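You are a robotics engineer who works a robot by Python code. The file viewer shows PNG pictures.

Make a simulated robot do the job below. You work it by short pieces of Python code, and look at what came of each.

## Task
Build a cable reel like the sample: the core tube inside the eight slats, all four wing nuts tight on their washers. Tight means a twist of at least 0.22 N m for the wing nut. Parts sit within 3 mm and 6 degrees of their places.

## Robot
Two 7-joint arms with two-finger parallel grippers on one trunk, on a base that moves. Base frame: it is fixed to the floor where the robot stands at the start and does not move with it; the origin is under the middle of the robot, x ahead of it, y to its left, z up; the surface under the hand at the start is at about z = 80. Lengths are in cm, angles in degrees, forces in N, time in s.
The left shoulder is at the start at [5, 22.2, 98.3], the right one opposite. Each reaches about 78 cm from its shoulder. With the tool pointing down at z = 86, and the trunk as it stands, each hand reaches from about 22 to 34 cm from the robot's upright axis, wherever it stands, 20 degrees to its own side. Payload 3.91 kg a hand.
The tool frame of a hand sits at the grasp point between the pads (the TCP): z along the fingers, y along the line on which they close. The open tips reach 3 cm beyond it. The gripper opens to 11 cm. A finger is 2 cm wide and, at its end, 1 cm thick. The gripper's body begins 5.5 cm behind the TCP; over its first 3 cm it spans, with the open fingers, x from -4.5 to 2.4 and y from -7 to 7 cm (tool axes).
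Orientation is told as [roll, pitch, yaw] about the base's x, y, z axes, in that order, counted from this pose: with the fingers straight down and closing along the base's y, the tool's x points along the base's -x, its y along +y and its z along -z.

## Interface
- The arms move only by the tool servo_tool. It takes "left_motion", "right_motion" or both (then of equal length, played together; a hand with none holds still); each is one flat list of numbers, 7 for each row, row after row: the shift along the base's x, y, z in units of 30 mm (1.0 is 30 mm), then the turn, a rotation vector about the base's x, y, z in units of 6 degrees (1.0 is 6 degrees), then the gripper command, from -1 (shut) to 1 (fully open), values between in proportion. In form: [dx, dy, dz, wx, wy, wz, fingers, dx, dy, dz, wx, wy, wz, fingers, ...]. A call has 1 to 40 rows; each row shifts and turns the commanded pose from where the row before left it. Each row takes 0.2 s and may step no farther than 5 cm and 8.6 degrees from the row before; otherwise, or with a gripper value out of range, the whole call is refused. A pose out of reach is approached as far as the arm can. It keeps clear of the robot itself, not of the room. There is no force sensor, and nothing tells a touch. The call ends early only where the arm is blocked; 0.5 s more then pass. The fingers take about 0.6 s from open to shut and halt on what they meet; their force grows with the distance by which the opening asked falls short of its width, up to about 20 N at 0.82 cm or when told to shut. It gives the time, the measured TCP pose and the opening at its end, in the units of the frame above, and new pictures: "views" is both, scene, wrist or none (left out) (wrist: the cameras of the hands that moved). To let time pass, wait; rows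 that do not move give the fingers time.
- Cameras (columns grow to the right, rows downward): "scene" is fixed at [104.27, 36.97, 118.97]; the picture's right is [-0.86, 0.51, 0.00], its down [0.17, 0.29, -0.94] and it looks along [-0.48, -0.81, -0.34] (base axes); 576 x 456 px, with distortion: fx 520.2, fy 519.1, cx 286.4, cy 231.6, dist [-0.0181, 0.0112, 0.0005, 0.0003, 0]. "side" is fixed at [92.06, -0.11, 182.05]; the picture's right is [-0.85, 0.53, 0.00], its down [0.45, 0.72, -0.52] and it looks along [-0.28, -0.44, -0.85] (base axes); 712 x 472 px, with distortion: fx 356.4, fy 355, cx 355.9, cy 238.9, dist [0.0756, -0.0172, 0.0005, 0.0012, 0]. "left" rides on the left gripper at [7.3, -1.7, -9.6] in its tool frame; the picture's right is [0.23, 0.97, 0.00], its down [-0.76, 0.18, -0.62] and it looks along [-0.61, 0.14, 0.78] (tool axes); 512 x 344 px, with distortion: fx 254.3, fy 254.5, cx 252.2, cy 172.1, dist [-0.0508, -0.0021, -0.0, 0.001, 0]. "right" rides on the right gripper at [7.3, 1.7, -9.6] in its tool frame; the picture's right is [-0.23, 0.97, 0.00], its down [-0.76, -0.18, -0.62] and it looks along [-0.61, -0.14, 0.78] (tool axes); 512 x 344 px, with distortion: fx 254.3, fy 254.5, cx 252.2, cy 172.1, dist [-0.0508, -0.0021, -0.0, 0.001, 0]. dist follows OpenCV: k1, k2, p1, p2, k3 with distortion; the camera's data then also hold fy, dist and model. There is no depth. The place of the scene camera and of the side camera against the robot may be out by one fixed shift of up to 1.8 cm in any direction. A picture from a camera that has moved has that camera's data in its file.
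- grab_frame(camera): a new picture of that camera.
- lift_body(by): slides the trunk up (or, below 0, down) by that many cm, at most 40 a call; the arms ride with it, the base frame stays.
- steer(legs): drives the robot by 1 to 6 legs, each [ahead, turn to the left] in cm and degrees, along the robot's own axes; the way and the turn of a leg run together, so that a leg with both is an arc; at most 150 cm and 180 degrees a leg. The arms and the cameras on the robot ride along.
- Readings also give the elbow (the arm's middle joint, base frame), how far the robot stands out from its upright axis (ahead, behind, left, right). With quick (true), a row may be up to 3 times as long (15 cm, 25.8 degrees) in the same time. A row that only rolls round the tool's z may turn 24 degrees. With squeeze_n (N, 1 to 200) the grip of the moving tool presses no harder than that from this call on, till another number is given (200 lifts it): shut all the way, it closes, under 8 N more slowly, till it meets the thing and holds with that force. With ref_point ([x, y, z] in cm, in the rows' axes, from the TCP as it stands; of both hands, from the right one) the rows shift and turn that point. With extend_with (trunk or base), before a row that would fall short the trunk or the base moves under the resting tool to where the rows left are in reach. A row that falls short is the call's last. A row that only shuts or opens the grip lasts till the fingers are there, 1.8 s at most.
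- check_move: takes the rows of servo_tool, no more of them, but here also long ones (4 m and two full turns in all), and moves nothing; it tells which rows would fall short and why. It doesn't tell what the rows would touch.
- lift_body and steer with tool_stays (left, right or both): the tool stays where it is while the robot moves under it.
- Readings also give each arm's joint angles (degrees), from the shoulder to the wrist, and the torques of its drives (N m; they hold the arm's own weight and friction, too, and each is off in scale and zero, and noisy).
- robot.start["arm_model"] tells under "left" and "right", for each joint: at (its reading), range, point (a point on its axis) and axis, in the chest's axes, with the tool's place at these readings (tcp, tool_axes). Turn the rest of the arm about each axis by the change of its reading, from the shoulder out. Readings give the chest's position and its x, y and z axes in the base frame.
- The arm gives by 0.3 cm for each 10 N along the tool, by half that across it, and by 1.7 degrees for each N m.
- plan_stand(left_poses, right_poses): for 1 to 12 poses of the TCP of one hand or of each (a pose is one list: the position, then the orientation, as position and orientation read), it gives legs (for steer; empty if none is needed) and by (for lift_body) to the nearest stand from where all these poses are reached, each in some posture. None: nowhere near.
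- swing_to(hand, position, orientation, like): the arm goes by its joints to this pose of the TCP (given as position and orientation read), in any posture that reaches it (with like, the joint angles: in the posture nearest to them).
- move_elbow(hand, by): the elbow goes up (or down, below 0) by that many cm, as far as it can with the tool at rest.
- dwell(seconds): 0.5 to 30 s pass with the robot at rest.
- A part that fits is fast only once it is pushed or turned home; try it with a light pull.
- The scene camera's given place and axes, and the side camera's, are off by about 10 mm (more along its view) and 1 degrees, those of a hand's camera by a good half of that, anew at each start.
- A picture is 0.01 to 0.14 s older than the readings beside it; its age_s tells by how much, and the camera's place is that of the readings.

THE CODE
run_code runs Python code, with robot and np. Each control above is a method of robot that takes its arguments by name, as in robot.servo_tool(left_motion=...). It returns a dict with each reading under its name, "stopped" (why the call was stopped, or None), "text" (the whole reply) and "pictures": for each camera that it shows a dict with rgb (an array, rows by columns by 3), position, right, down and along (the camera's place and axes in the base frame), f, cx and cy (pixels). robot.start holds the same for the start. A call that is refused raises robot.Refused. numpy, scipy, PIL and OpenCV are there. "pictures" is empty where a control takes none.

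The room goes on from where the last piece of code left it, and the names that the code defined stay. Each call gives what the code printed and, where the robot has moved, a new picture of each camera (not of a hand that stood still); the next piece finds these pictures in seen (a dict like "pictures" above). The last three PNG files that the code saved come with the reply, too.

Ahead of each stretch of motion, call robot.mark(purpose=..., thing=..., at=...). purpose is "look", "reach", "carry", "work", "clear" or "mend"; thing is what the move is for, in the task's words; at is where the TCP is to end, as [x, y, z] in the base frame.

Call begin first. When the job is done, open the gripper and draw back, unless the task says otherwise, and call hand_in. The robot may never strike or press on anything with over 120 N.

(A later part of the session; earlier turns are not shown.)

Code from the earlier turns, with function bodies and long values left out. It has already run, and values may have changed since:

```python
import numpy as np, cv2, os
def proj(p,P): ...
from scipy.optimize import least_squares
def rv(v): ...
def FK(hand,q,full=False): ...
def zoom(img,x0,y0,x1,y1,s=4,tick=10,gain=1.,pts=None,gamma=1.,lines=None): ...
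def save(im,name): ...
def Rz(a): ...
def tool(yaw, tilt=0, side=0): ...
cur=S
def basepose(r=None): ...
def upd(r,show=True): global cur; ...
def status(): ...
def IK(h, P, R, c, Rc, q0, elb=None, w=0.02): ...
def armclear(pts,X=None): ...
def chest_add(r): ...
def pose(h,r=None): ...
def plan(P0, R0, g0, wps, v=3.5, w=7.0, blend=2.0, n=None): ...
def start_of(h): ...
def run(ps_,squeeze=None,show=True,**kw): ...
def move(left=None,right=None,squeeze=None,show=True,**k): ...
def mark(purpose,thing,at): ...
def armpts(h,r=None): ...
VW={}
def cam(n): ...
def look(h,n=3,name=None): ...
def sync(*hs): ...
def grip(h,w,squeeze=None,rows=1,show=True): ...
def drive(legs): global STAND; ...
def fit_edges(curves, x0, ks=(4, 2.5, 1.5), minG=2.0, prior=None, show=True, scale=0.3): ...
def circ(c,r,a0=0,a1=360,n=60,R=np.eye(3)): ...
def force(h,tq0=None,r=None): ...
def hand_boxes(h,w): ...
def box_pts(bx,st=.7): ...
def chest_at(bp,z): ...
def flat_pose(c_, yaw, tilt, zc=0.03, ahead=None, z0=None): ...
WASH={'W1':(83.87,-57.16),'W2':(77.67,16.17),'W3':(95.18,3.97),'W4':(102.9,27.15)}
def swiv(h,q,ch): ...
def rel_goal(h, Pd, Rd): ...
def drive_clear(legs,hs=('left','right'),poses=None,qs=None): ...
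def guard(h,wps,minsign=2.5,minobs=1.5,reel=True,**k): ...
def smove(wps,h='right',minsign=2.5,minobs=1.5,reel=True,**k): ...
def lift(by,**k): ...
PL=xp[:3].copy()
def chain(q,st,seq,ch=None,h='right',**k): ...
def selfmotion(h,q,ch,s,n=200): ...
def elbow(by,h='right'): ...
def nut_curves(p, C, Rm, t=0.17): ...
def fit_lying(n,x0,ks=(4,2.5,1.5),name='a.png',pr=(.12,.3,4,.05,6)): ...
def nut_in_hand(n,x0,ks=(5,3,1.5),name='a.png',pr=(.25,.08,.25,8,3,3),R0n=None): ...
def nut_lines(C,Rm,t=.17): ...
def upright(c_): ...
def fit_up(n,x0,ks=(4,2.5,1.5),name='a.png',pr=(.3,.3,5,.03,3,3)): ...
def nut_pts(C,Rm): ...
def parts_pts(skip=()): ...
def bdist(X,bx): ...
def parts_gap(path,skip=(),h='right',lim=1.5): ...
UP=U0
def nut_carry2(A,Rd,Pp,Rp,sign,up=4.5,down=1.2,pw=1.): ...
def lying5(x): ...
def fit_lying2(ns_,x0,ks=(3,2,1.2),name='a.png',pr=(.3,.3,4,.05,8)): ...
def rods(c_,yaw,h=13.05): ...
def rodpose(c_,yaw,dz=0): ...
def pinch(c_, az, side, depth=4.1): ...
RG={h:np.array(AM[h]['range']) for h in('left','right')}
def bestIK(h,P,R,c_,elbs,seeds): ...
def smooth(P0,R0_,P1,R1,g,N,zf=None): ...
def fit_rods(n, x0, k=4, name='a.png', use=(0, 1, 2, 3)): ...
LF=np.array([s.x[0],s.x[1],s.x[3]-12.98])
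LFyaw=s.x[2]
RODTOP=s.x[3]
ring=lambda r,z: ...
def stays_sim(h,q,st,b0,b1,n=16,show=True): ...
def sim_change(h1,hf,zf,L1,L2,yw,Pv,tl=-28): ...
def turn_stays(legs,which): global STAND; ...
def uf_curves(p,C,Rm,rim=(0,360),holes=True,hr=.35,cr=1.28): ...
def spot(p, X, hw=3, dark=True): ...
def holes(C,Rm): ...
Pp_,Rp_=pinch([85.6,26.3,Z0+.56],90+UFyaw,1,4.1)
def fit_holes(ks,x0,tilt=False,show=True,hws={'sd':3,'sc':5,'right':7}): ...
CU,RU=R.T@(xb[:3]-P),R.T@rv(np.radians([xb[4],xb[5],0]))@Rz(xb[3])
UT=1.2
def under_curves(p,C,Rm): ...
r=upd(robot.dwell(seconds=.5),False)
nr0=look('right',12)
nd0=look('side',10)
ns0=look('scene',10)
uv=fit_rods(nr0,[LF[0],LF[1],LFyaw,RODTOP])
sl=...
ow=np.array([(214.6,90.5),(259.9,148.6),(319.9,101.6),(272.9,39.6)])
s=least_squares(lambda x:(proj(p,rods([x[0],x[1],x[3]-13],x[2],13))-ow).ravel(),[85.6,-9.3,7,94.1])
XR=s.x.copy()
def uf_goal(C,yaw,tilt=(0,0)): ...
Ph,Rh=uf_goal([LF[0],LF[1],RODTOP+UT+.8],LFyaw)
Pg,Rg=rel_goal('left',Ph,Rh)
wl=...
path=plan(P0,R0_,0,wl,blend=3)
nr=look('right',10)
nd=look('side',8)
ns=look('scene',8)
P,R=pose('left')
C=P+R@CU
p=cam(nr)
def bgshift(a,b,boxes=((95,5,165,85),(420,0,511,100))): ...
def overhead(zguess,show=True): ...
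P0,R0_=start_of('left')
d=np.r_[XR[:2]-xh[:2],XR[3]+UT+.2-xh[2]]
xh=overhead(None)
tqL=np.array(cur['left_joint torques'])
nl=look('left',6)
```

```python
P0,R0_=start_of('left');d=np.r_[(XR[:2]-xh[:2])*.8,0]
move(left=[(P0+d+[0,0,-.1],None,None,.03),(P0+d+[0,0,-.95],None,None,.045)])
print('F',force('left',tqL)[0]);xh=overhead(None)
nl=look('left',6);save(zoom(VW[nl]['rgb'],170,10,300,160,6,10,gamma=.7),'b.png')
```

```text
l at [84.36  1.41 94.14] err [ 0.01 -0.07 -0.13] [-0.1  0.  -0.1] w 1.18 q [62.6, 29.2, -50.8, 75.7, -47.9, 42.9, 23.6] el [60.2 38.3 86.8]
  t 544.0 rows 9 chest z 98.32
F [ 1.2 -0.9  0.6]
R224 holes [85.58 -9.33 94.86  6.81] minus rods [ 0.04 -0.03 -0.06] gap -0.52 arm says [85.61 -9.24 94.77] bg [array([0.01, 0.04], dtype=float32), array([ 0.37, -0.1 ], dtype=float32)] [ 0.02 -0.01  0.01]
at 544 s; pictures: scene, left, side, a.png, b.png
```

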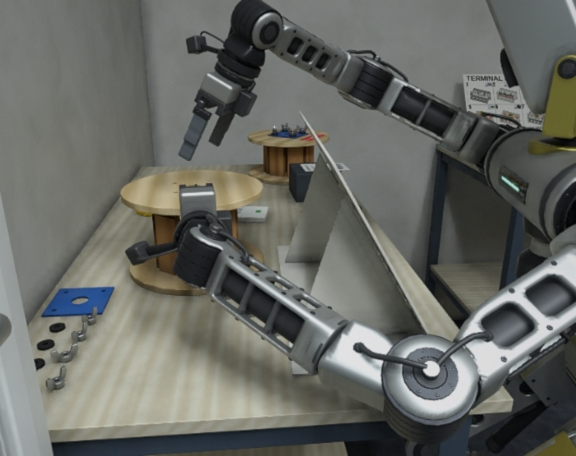

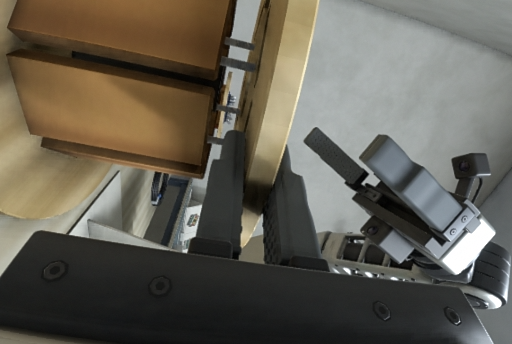

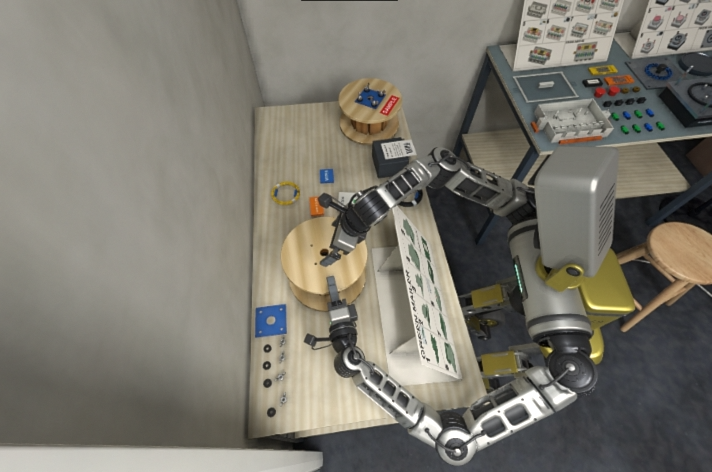

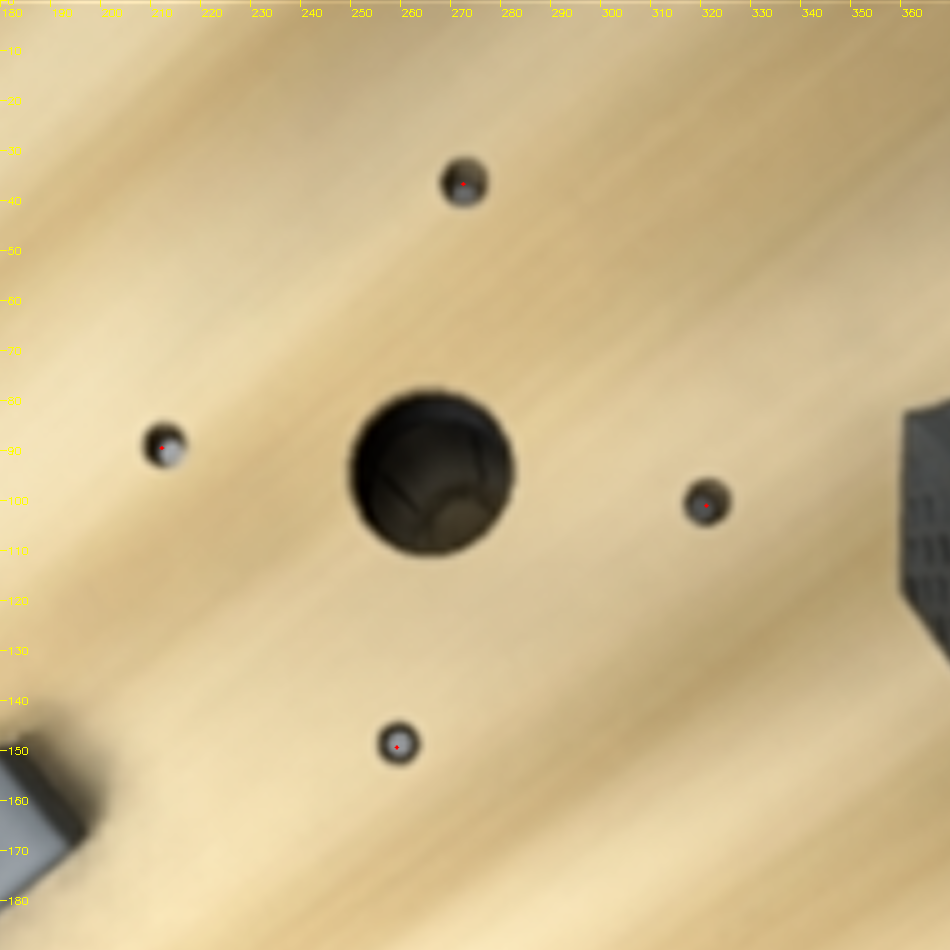

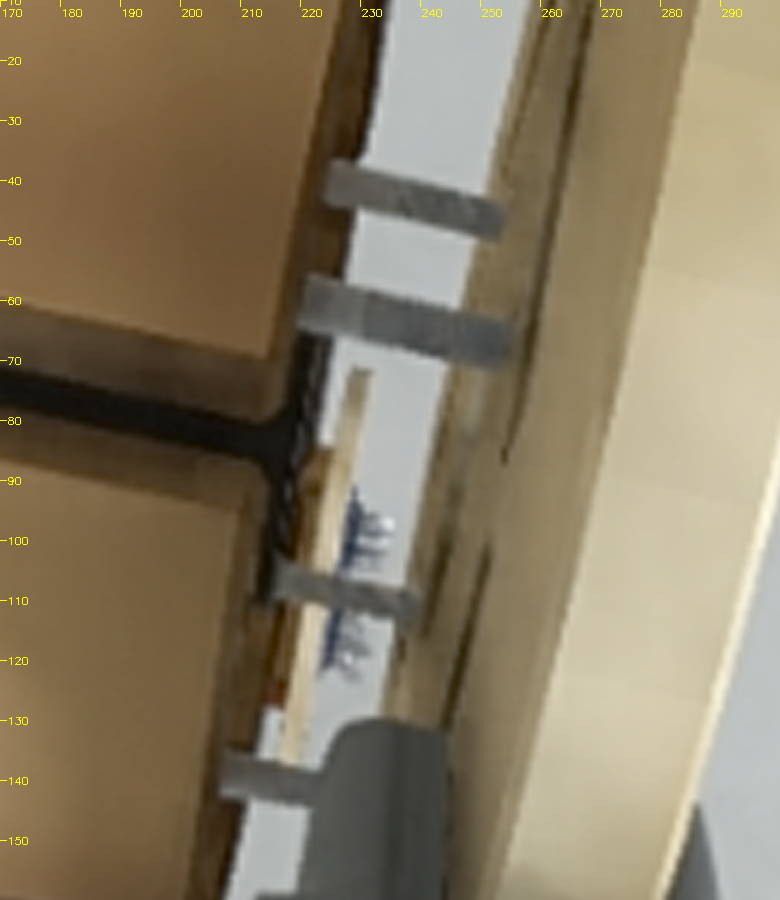

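```python
P0,R0_=start_of('left');mark('carry','upper flange',P0+[0,0,-2.7])
move(left=[(P0+[0,0,-1.85],None,None,.09)])
print('F',force('left',tqL)[0]);P,R=pose('left');print((P+R@CU).round(2))
nr=look('right',8);VW[nr]['P'],VW[nr]['R']=VW[nr0]['P'],VW[nr0]['R'];p=cam(nr)
def fit_centre(nr,x0,ks=(3,1.5)):
    p=cam(nr);return fit_edges(lambda x:[(p,*circ(x[:3],12,-80,60,40)),(p,*circ(x[:3],12,120,200,20)),(p,*circ(x[:3],1.25,n=24))],x0,ks)
xc=fit_centre(nr,P+R@CU)
save(zoom(p['rgb'],180,0,370,190,4,10,gamma=1.,pts=proj(p,rods([XR[0],XR[1],XR[3]-13],XR[2],13))),'a.png')
nl=look('left',6);save(zoom(VW[nl]['rgb'],170,0,300,190,5.4,10,gamma=.7),'b.png')
```

```text
l at [84.3   1.44 92.33] err [-0.05 -0.04 -0.09] [-0.2 -0.1 -0.2] w 1.18 q [60.3, 28.8, -50.2, 75.2, -47.5, 43.2, 20.9] el [60.1 38.1 86.2]
  t 545.9 rows 8 chest z 98.32
F [ 1.8 -1.8  0.8]
[85.54 -9.21 92.98]
  fit [85.533 -9.265 92.734] n 41 med px 0.11
at 546 s; pictures: scene, left, side, a.png, b.png
```

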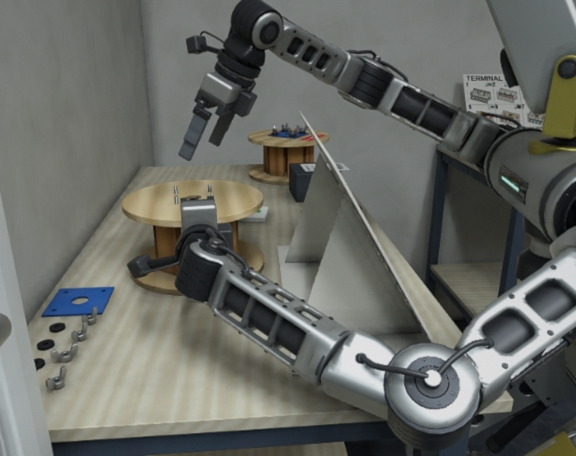

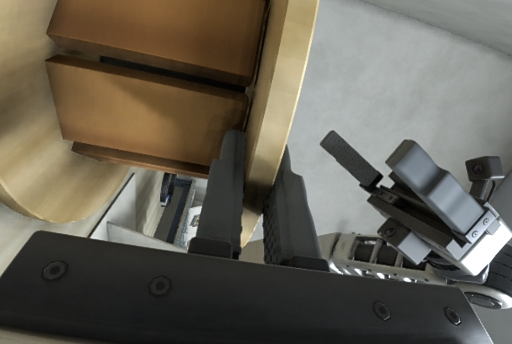

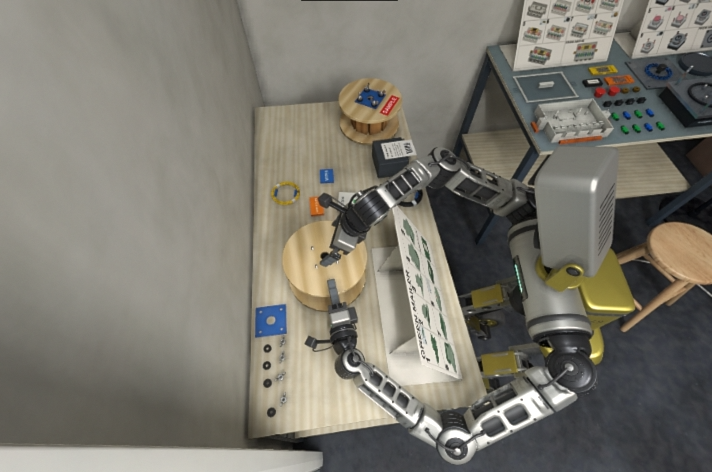

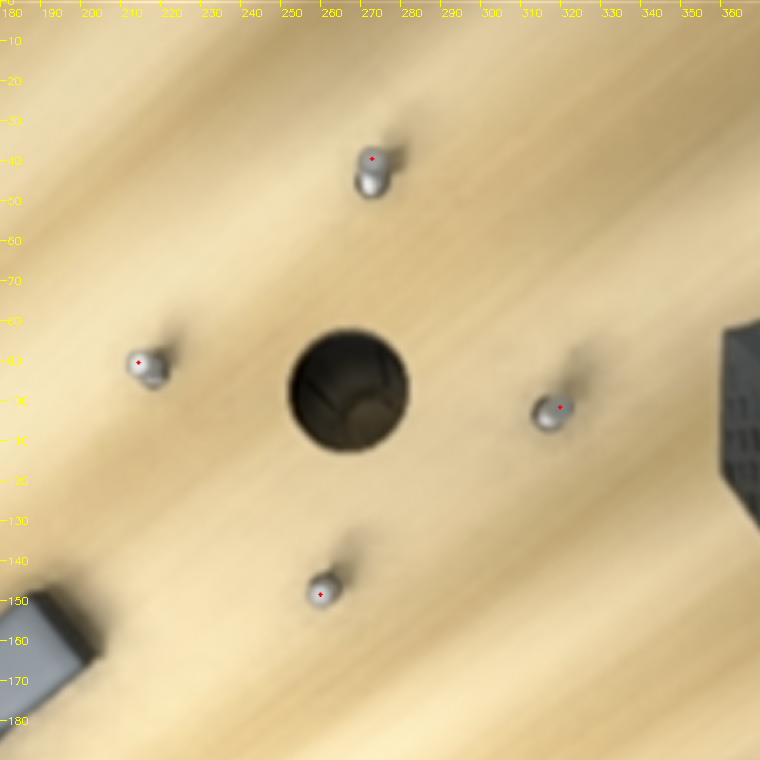

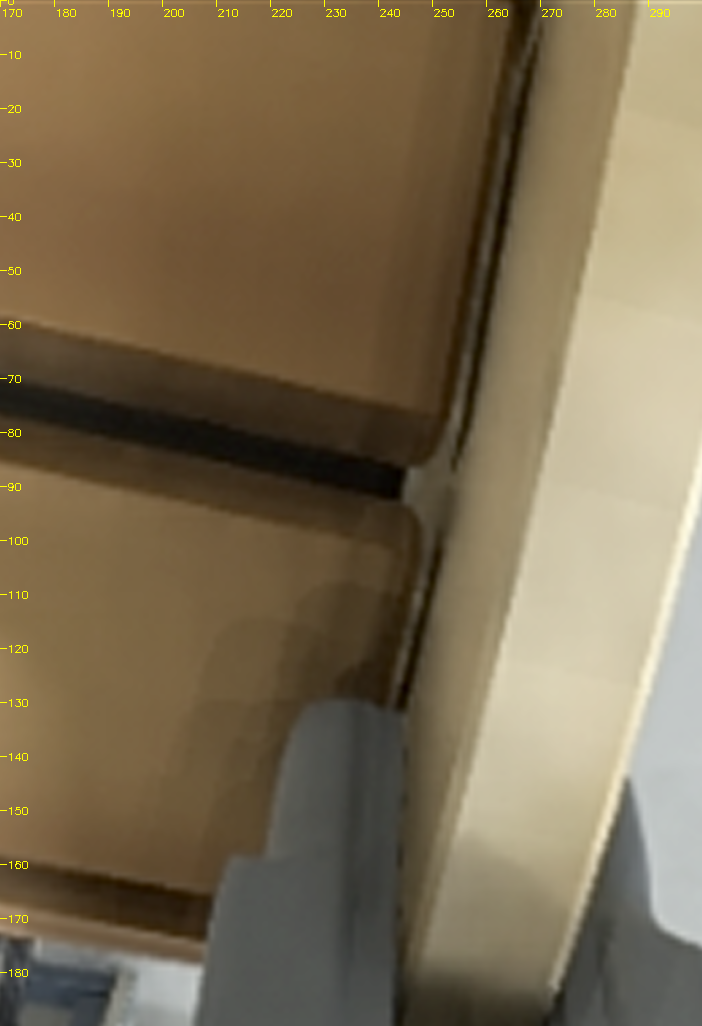

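```python
tqL=np.array(cur['left_joint torques'])
for dz_ in(.55,.3):
    P0,R0_=start_of('left');move(left=[(P0+[0,0,-dz_],None,None,.035)])
    F=force('left',tqL)[0];P,R=pose('left');print('F',F,(P+R@CU).round(2))
    nr=look('right',8);VW[nr]['P'],VW[nr]['R']=VW[nr0]['P'],VW[nr0]['R'];xc=fit_centre(nr,P+R@CU-[0,0,.2])
    if F[2]>4: break
nl=look('left',6);save(zoom(VW[nl]['rgb'],170,0,300,190,5.4,10,gamma=.7),'b.png')
```

```text
l at [84.31  1.41 91.77] err [-0.03 -0.07 -0.1 ] [-0.2 -0.  -0.1] w 1.18 q [59.7, 28.6, -50.1, 74.9, -47.4, 43.3, 20.1] el [60.  37.8 85.9]
  t 547.5 rows 7 chest z 98.32
F [ 0.2  1.3 -0.9] [85.55 -9.24 92.42]
  fit [85.539 -9.311 92.205] n 40 med px 0.11
  l at [84.31  1.34 91.56] err [-0.04 -0.13 -0.01] [-0.2 -0.1 -0.2] w 1.18 q [59.4, 28.4, -50.0, 74.7, -47.4, 43.4, 19.7] el [60.  37.6 85.6]
  t 548.6 rows 5 chest z 98.32
F [ 0.9 -0.2 -0.6] [85.54 -9.3  92.21]
  fit [85.548 -9.342 92.022] n 41 med px 0.13
at 549 s; pictures: scene, left, side, b.png
```

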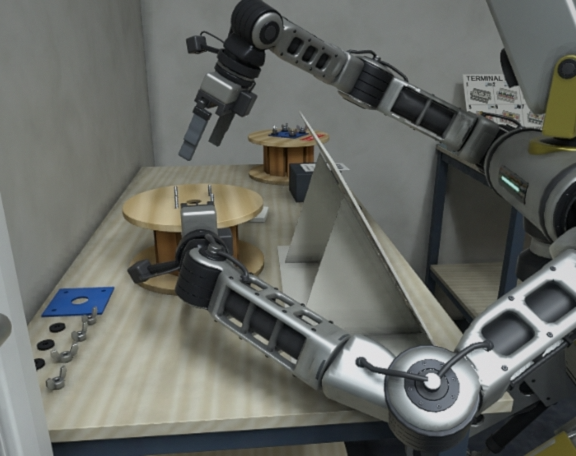

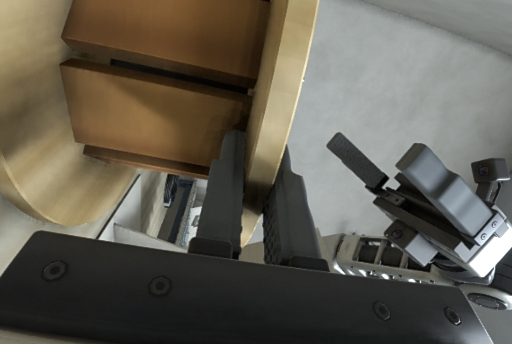

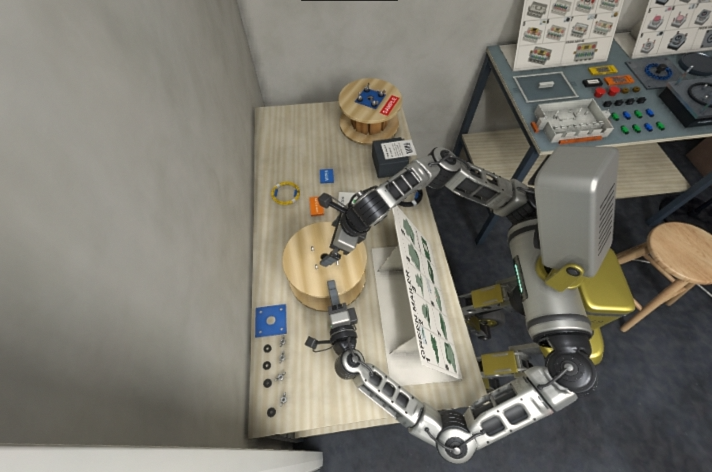

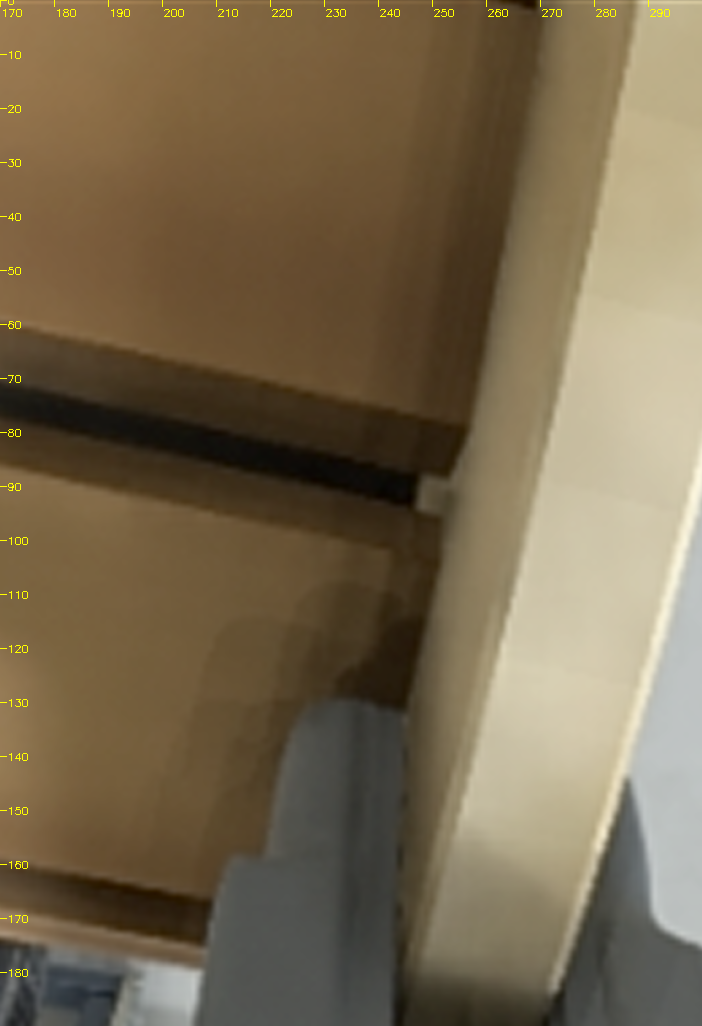

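```python
mark('work','upper flange',pose('left')[0]-[0,0,.2])
for dz_ in(.25,.2):
    P0,R0_=start_of('left');move(left=[(P0+[0,0,-dz_],None,None,.03)])
    F,dt=force('left',tqL);P,R=pose('left');print('F',F,dt,(P+R@CU).round(2))
    nr=look('right',8);VW[nr]['P'],VW[nr]['R']=VW[nr0]['P'],VW[nr0]['R'];xc=fit_centre(nr,[85.55,-9.32,92.0])
    if F[2]>4: break
nl=look('left',6);save(zoom(VW[nl]['rgb'],170,0,300,190,5.4,10,gamma=.7),'b.png')
```

```text
l at [84.35  1.42 91.42] err [ 0.   -0.06  0.1 ] [-0.5 -0.1 -0.2] w 1.18 q [59.0, 28.3, -49.7, 74.5, -47.1, 43.5, 19.1] el [59.8 37.8 85.6]
  t 549.7 rows 5 chest z 98.33
F [-0.2  0.7  3.8] [-2.13  0.09 -1.54 -0.64 -0.59  0.12 -0.02] [85.59 -9.22 92.13]
  fit [85.567 -9.309 91.848] n 44 med px 0.13
  l at [84.33  1.43 91.41] err [-0.02 -0.04  0.28] [-0.9 -0.1 -0.1] w 1.18 q [58.7, 28.2, -49.4, 74.5, -46.9, 43.5, 18.7] el [59.4 37.9 85.2]
  t 550.6 rows 4 chest z 98.33
F [1.3 0.3 8.3] [-4.52  0.45 -3.62 -1.15 -1.13  0.56 -0.07] [85.57 -9.2  92.18]
  fit [85.571 -9.268 91.847] n 44 med px 0.18
at 551 s; pictures: scene, side, b.png
```

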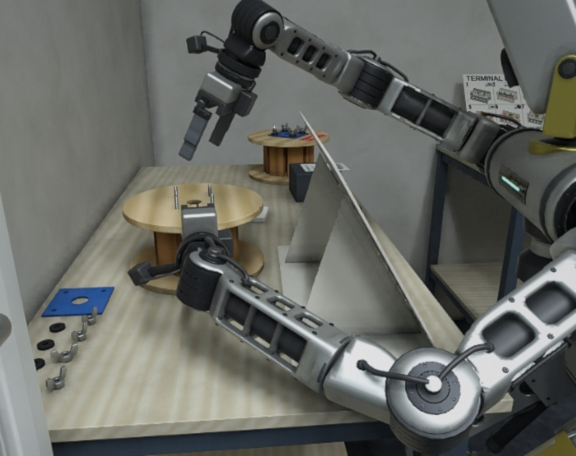

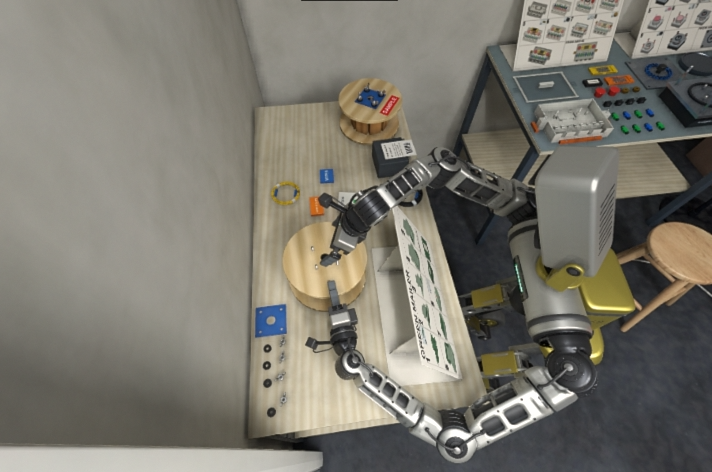

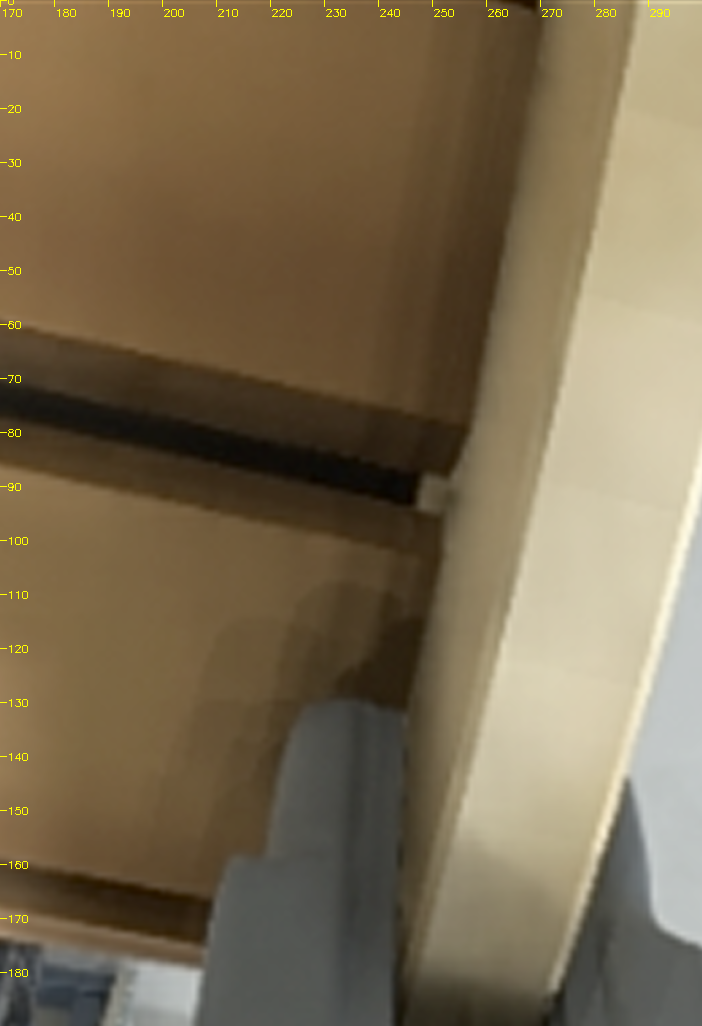

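```python
P0,R0_=start_of('left');mark('clear','upper flange',P0-R0_[:,2]*8)
run({'left':[(P0+[0,0,.15],R0_,0),(P0+[0,0,.3],R0_,0)]},show=False)
grip('left',3.2)
P0,R0_=start_of('left');smove([(P0-R0_[:,2]*6,None,None,.7),(P0-R0_[:,2]*9+[0,0,1],None,4.)],h='left',reel=False)
nr=look('right',10);VW[nr]['P'],VW[nr]['R']=VW[nr0]['P'],VW[nr0]['R'];xc=fit_centre(nr,[85.55,-9.32,91.9])
nl=look('left',6);ns=look('scene',8);print(nr,nl,ns)
save(zoom(VW[nl]['rgb'],60,0,340,230,4,10,gamma=.7),'b.png')
p=cam(ns);save(zoom(p['rgb'],110,110,345,300,4.5,20,gamma=.8,lines=[proj(p,circ([*c_,z],12,-30,210,60)[0]) for c_ in((85.6,-9.3),(63.2,-74.5)) for z in(92.1,)]),'a.png')
```

```text
grip left 3.16 t 552.4 err [-0.06 -0.07 -0.16]
 guard 6 rows; arm-sign 5.7 err 0.01 {'sign': 14.4, 'wall': 15.9} zmin 85.1 q [55, 41, -44, 81, -42, 50, 19] sw -32 q6min 44.0
  l at [83.21 10.34 92.25] err [-0.06 -0.07 -0.16] [ 0.  -0.2  0.1] w 4.01 q [54.7, 41.0, -44.3, 81.6, -42.3, 49.6, 19.0] el [56.8 44.2 85.7]
  t 554.1 rows 6 chest z 98.32
  fit [85.552 -9.276 91.838] n 43 med px 0.09
R234 L235 sc236
at 554 s; pictures: scene, left, side, b.png, a.png
```

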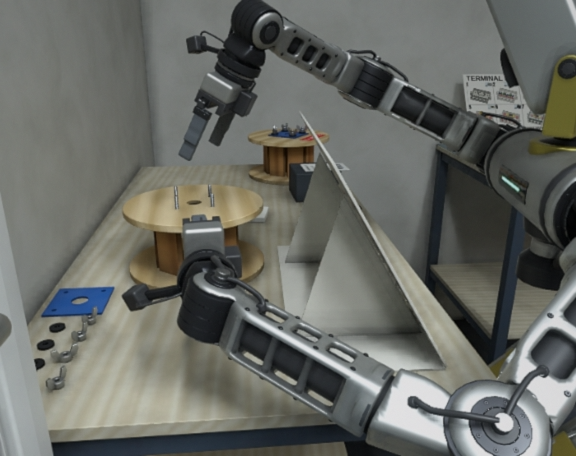

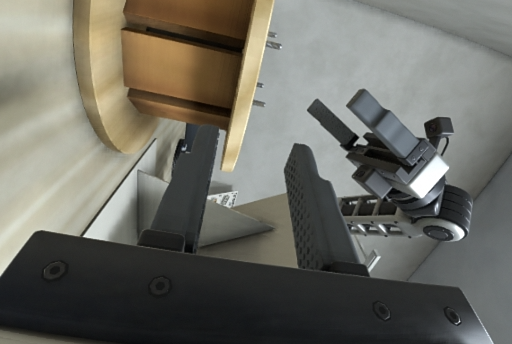

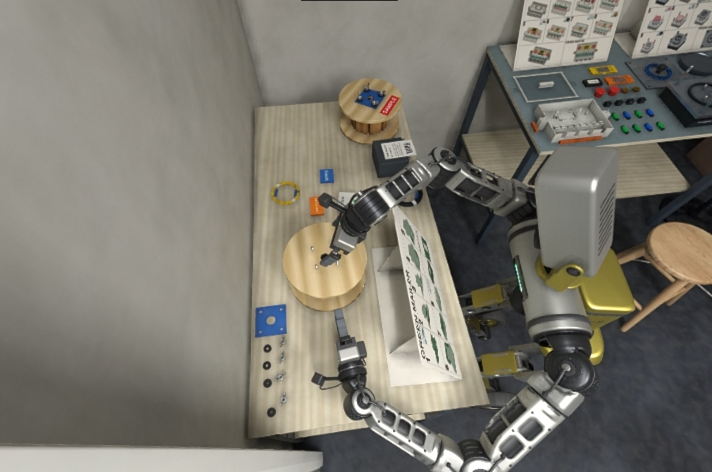

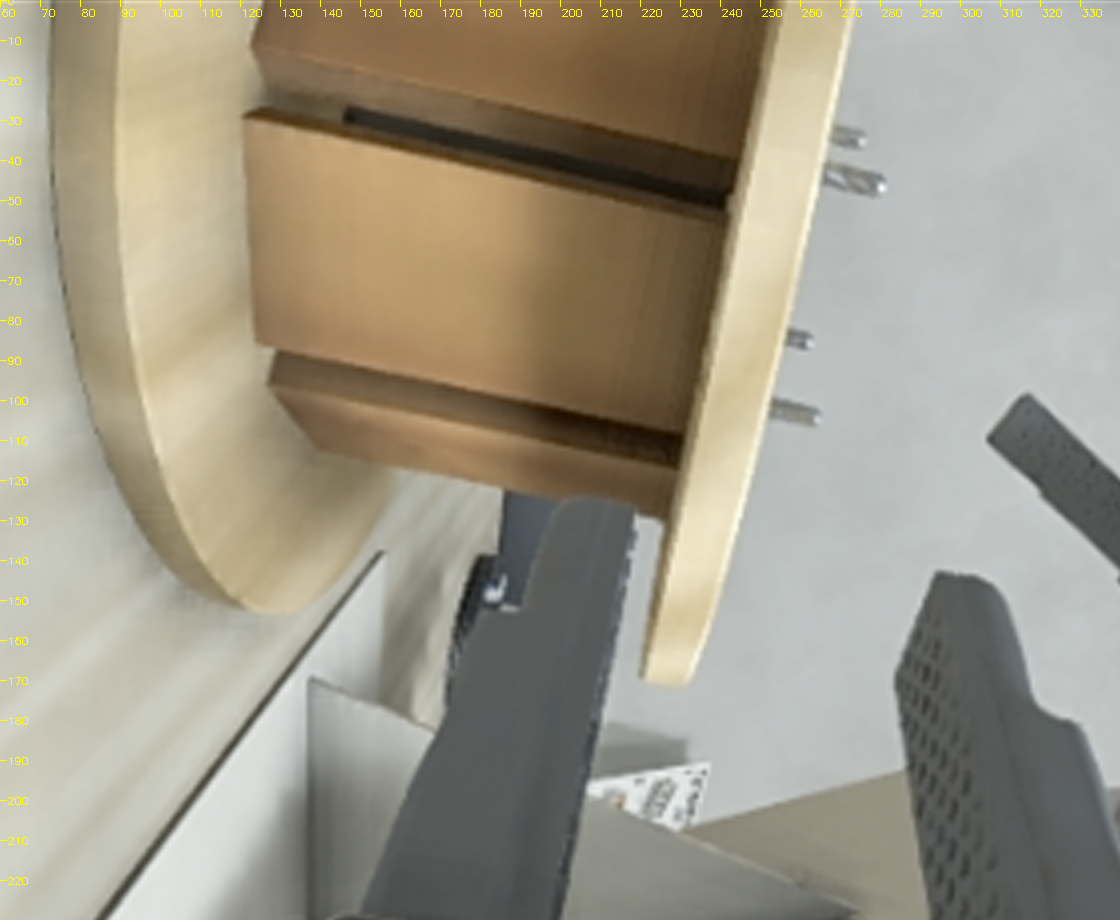

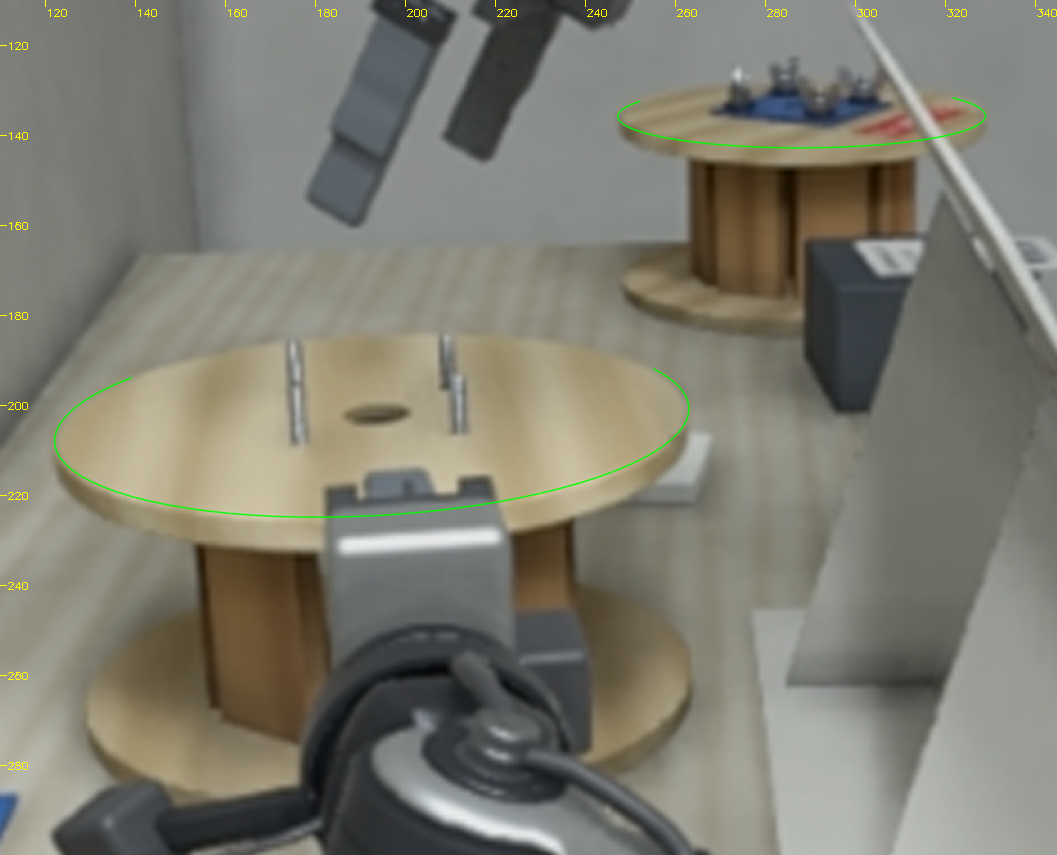

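```python
UFZ=92.1;LF[:2]=[85.6,-9.3];RODS=rods([85.6,-9.3,94.15-13],6.9,13);print(RODS.round(2))
def sw_range(P,R,c_,seed,h='right',skip7=True):
    q,e,pt=IK(h,P,R,*c_,np.array(seed,float),elb=[0,-1,.8])
    if e>.1: return 'x%.1f'%e
    Q=[q]+selfmotion(h,q,c_,1,90)[::3]+selfmotion(h,q,c_,-1,90)[::3];ok=[]
    for q in Q:
        m=np.minimum(q-RG[h][:,0],RG[h][:,1]-q)[:6].min()
        if m>5 and armclear(FK(h,q,True)[2]@c_[1].T+c_[0])>3: ok.append(swiv(h,q,c_))
    return '%d..%d'%(min(ok),max(ok)) if ok else 'none'
TP={'PL':flat_pose(PL,0,8),'W1':flat_pose(WASH['W1'],0,14),'W4':flat_pose(WASH['W4'],10,18),'N3':(np.r_[UP['N3'][:2],83.6],tool(-20,0)),'N4':(np.r_[UP['N4'][:2],83.6],tool(-20,0))}
TP.update({'r%d'%k:(np.r_[RODS[k,:2],96.],tool(0,0)) for k in range(4)})
for st_ in[(25.8,7.6,h_,z_) for h_ in(62,68,74,80) for z_ in(123.5,119)]:
    c_=chest_at(st_[:3],st_[3]);print(st_,{k:sw_range(P,R,c_,[40,105,-90,80,110,-50,20]) for k,(P,R) in TP.items()})
```

```text
[[ 88.19  -5.99  94.15]
 [ 82.29  -6.71  94.15]
 [ 83.01 -12.61  94.15]
 [ 88.91 -11.89  94.15]]
(25.8, 7.6, 62, 123.5) {'PL': '1..64', 'W1': '3..60', 'W4': 'x0.5', 'N3': '-2..57', 'N4': 'x1.4', 'r0': '-11..78', 'r1': '-10..82', 'r2': '-13..79', 'r3': '-14..76'}
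(25.8, 7.6, 62, 119) {'PL': '21..48', 'W1': '21..50', 'W4': '51..54', 'N3': '18..47', 'N4': 'x0.4', 'r0': '-6..77', 'r1': '-4..79', 'r2': '-6..79', 'r3': '-7..76'}
(25.8, 7.6, 68, 123.5) {'PL': '3..66', 'W1': '-1..59', 'W4': '6..62', 'N3': '-1..58', 'N4': 'x0.4', 'r0': '-10..78', 'r1': '-3..82', 'r2': '18..79', 'r3': '-12..77'}
(25.8, 7.6, 68, 119) {'PL': '19..47', 'W1': '18..45', 'W4': '27..52', 'N3': '15..43', 'N4': '34..55', 'r0': '-2..75', 'r1': '-4..80', 'r2': '30..78', 'r3': '-4..75'}
(25.8, 7.6, 74, 123.5) {'PL': '5..73', 'W1': '3..62', 'W4': '0..61', 'N3': '-1..62', 'N4': '-7..67', 'r0': '-10..78', 'r1': '33..82', 'r2': '47..79', 'r3': '3..77'}
(25.8, 7.6, 74, 119) {'PL': '45..66', 'W1': '20..43', 'W4': '20..49', 'N3': '39..41', 'N4': '21..51', 'r0': '-2..77', 'r1': '61..79', 'r2': '66..77', 'r3': '7..74'}
(25.8, 7.6, 80, 123.5) {'PL': '6..73', 'W1': '4..69', 'W4': '2..62', 'N3': '1..67', 'N4': '-5..67', 'r0': '28..78', 'r1': '60..80', 'r2': '66..79', 'r3': '39..76'}
(25.8, 7.6, 80, 119) {'PL': '20..74', 'W1': '37..71', 'W4': '18..47', 'N3': '23..73', 'N4': '19..51', 'r0': '40..76', 'r1': '79..79', 'r2': 'none', 'r3': '49..73'}
at 554 s; pictures: none, as the robot has not moved
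```

```python
b0=[*basepose(),98.3];bU=[*b0[:3],123.3];qr=np.array(cur['right_joint angles']);ql=np.array(cur['left_joint angles'])
q_,c_=stays_sim('right',qr,start_of('right'),b0,bU)
qA=q_
for hd in(55,64,72): q2,c2=stays_sim('right',qA,start_of('right'),bU,[b0[0],b0[1],hd,123.3])
Pd,Rd=flat_pose(PL,PL[2],8,zc=.12,ahead=.7)
wr=[(np.array([90,-3,103.]),tool(100,-10),10.),(np.array([100,4,99.]),tool(30,4),10.),(Pd+[0,.5,9],Rd,10.),(Pd+[0,0,3],Rd,10.)]
chain(q2,start_of('right'),[('to plate',wr)],ch=c2,w=8.3)
stl=(start_of('left')[0]+[0,0,25],start_of('left')[1])
for Pl,yl in(([63,31,114.],-35),([60,36,112.],-25)):
    Rl=Rz(yl+83)@Rp_
    q_,st=chain(ql,stl,[('park',[(np.array([76,20,117.]),Rz(15)@Rp_,5.),(np.array(Pl),Rl,5.)])],ch=c_,h='left',w=8.3)
    pt=FK('left',q_,True)[2];print('  radii',np.linalg.norm(pt[:,:2],axis=1).round(),pt[3].round())
```

```text
stays right err 0.0 arm-sign 4.7 q [93, 16, -98, 77, 67, -75, -103] sw 8 el [ 54.9 -25.8 124.3] margin [57, 33, 49, 58, 82, 21, 52]
  stays right err 0.02 arm-sign 8.2 q [98, 127, -99, 131, 57, -86, -99] sw -3 el [ 58.  -28.5 120.8] margin [71, 20, 44, 13, 98, 28, 72]
  stays right err 0.0 arm-sign 8.2 q [96, 144, -97, 132, 57, -83, -106] sw -3 el [ 55.3 -26.4 120.6] margin [71, 3, 44, 12, 98, 28, 66]
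  stays right err 0.4 arm-sign 8.0 q [-28, 147, -91, 131, -61, -28, 73] sw 118 el [ 68.8  10.5 144.5] margin [38, 0, 44, 12, 98, 28, 68]
to plate 24 arm-sign 8.3 err 1.07 {'sign': 8.6, 'wall': 2.9} reel 5.62 zmin 83.0 q [-65, 107, -25, 53, 5, 34, 172] sw 91 maxstep 32.0
park 11 arm-sign 7.4 err 1.51 {'sign': 3.6, 'wall': 17.6} reel 23.73 zmin 107.7 q [-62, 47, 46, 142, -32, 12, 4] sw -11 maxstep 31.0
  radii [17. 23. 29. 46. 44. 42. 42.] [-11.  45. -10.]
park 13 arm-sign 7.5 err 1.52 {'sign': 3.6, 'wall': 17.6} reel 23.73 zmin 105.7 q [-63, 28, 49, 142, -38, 20, 3] sw -15 maxstep 30.0
  radii [17. 23. 27. 41. 40. 42. 42.] [-17.  38. -13.]
at 554 s; pictures: none, as the robot has not moved
```

```python
mark('clear','upper flange',[73,41,114])
lift(25,tool_stays='right');print(cur['stopped']);status()
wl=[(np.array([78,28,116.]),Rz(20)@Rp_,5.),(np.array([72,41,113.]),Rz(50)@Rp_,5.)]
smove(wl,h='left',w=8.3)
drive_clear([[0,81]],hs=('left',))
```

```text
chest [26.77, -4.03, 123.23] [ 25.95   7.63 123.28] [-47.4, 0.8]
None
t 558.3 base [25.7   7.65 -9.25] chest z 123.23 [-47.4, 0.8] out [62.7, 29.3, 48.0, 35.1]
  l [ 83.28  10.41 117.32] z [ 0.121 -0.993  0.002] y [-0.004  0.001  1.   ] w 4.01 q [55.0, 41.1, -44.7, 81.4, -41.9, 49.5, 18.8] el [ 57.   44.1 110.9] fk- [ 0.03  0.02 -0.06]
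  r [ 82.64  -7.74 104.02] z [ 0.44  -0.163 -0.883] y [-0.344 -0.939  0.002] w 10.86 q [92.4, 16.1, -98.5, 77.7, 66.4, -75.5, -102.5] el [ 55.2 -26.1 124.2] fk- [ 0.04  0.15 -0.08]
 guard 12 rows; arm-sign 8.4 err 0.01 {'sign': 8.7, 'wall': 17.3, 'reel': 24.05} zmin 106.7 q [-53, 57, 47, 120, -25, 20, 3] sw -12 q6min 20.0
  l at [ 71.88  41.02 112.85] err [-0.12  0.02 -0.15] [ 0.1  0.2 -0. ] w 5.0 q [-52.6, 56.9, 47.3, 119.9, -25.9, 19.8, 4.4] el [ 27.5  55.9 113. ]
  t 561.2 rows 12 chest z 123.2
left {'sign': 17.4, 'dbox': 91.1, 'sample': 99, 'wall': 37.2, 'arm': 22.6, 'reel': 47.5}
axis u max 25.7 end [25.7   7.65 71.75]
at 561 s; pictures: scene, left, side
```

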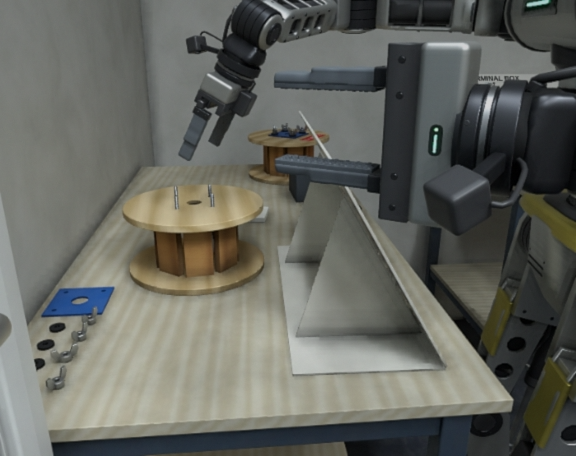

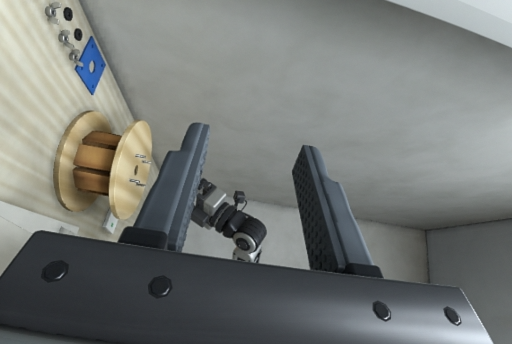

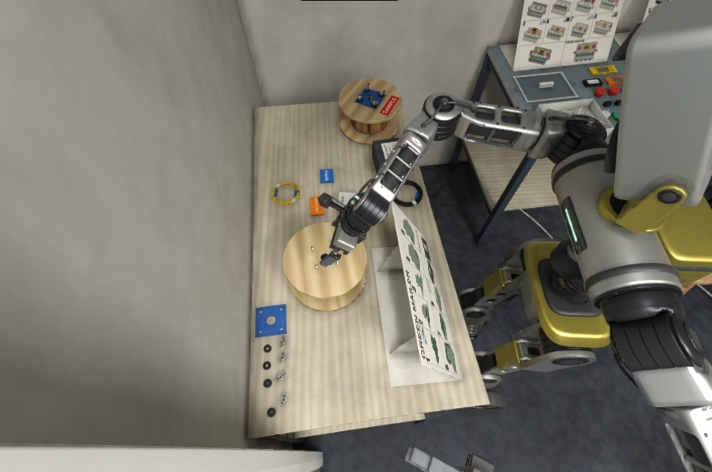

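```python
Pd,Rd=flat_pose(PL,PL[2],8,zc=.12,ahead=.7);mark('reach','plate',Pd)
turn_stays([[0,65]],'right')
rest=72-basepose()[2];print(rest);drive_clear([[0,rest]])
```

```text
None [25.88  7.8  56.75] t 571.1 {'left': array([-57.44,  22.18,   0.04]), 'right': array([ 0.23,  0.73, -0.01])}
t 571.1 base [25.88  7.8  56.75] chest z 123.21 [-47.4, 0.8] out [43.3, 29.3, 54.4, 59.3]
  l [ 14.5   63.18 112.91] z [ 0.84   0.542 -0.002] y [0.001 0.002 1.   ] w 5.0 q [-52.2, 56.8, 47.1, 119.8, -26.1, 20.0, 4.5] el [-17.5  29.  112.7] fk- [-0.09  0.12 -0.01]
  r [ 82.88  -6.98 104.  ] z [ 0.445 -0.15  -0.883] y [-0.325 -0.946 -0.003] w 10.86 q [96.4, 128.9, -98.7, 132.1, 56.8, -84.8, -99.4] el [ 57.9 -28.  120.9] fk- [-0.01  0.19  0.03]
15.25
left {'sign': 59.6, 'dbox': 99, 'sample': 99, 'wall': 95.9, 'arm': 52.9, 'reel': 92.5}
right {'sign': 8.5, 'dbox': 40.3, 'sample': 53.2, 'wall': 19.4, 'arm': 8.4, 'reel': 5.4}
axis u max 25.88 end [25.88  7.8  72.  ]
at 571 s; pictures: scene, right, left, side
```

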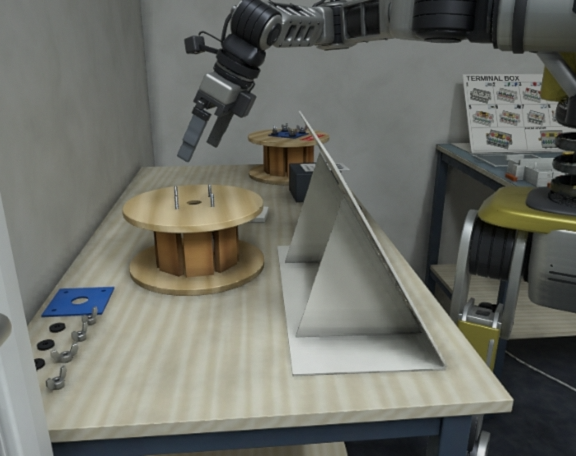

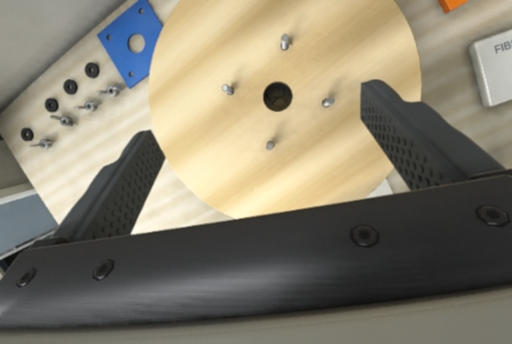

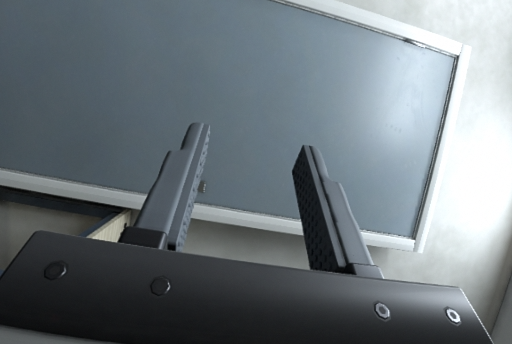

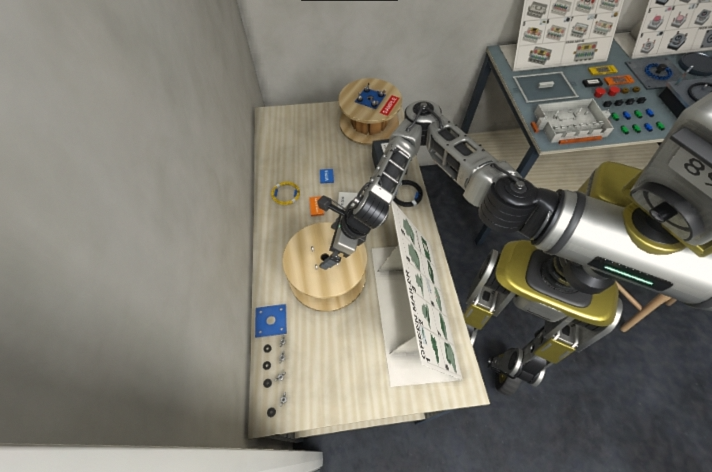

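```python
drive([[0,rest]]);sync();status()
TOPZ=94.2
def slats_gap(h,P,R,w,c_=None,yaw=None):
    X=P+box_pts(hand_boxes(h,w),.5)@R.T;d=np.linalg.norm(X[:,:2]-LF[:2],axis=1)
    return round(float(min(np.hypot(np.maximum(d-12,0),np.maximum(X[:,2]-UFZ,0)).min(),np.hypot(np.maximum(d-5.9,0),np.maximum(X[:,2]-TOPZ,0)).min())),2)
P0,R0_=start_of('right')
wr=[(np.array([93,9,102.]),tool(100,-8),10.),(np.array([101,6.5,98.]),tool(30,5),10.),(Pd+[0,1,10],Rd,10.),(Pd+[0,0,3],Rd,10.)]
Pq,Rq=flat_pose(LF,6.9,8,zc=.15,ahead=.7,z0=94.15+.6)
wc=[(Pd+[0,0,1.5],Rd,8.8,.4),(Pd+[0,.5,12],Rd,None),(Pd+[-3,-1.5,16.5],Rd,None),(Pq+[1,1,1.5],Rq,None),(Pq,Rq,None)]
chain(np.array(cur['right_joint angles']),(P0,R0_),[('to plate',wr),('down',[(Pd,Rd,10.)]),('carry',wc)],w=8.3)
print(parts_gap([(Pd,Rd,10.)],('PL',)))
```

```text
base [25.65  7.65 72.45] t 572.5 None
t 572.5 base [25.65  7.65 72.45] chest z 123.21 [-47.4, 0.8] out [43.4, 29.3, 54.4, 59.3]
  l [  0.12  58.14 112.82] z [ 0.666  0.746 -0.002] y [0.001 0.001 1.   ] w 5.0 q [-52.1, 56.9, 47.0, 119.8, -26.1, 20.0, 4.5] el [-21.8  16.2 112.9] fk- [0.02 0.1  0.1 ]
  r [ 84.53   8.67 103.88] z [ 0.472 -0.03  -0.881] y [-0.066 -0.998 -0.002] w 10.86 q [96.2, 129.0, -98.7, 132.2, 56.8, -84.7, -99.3] el [ 66.5 -18.3 120.9] fk- [0.1  0.11 0.1 ]
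to plate 26 arm-sign 8.7 err 0.02 {'sign': 9.8, 'wall': 2.9} reel 1.74 zmin 83.0 q [92, 89, -147, 49, 129, -45, 18] sw 52 maxstep 22.0
down 4 arm-sign 9.1 err 0.01 {'sign': 25.5, 'wall': 3.0} reel 1.49 zmin 80.0 q [74, 81, -146, 43, 154, -40, 8] sw 71 maxstep 9.0
carry 15 arm-sign 8.6 err 0.02 {'sign': 6.8, 'wall': 3.0} reel 0.64 zmin 80.2 q [84, 147, -103, 107, 86, -66, 26] sw 14 maxstep 19.0
{'W1': 0.87}
at 573 s; pictures: scene, right, left, side
```

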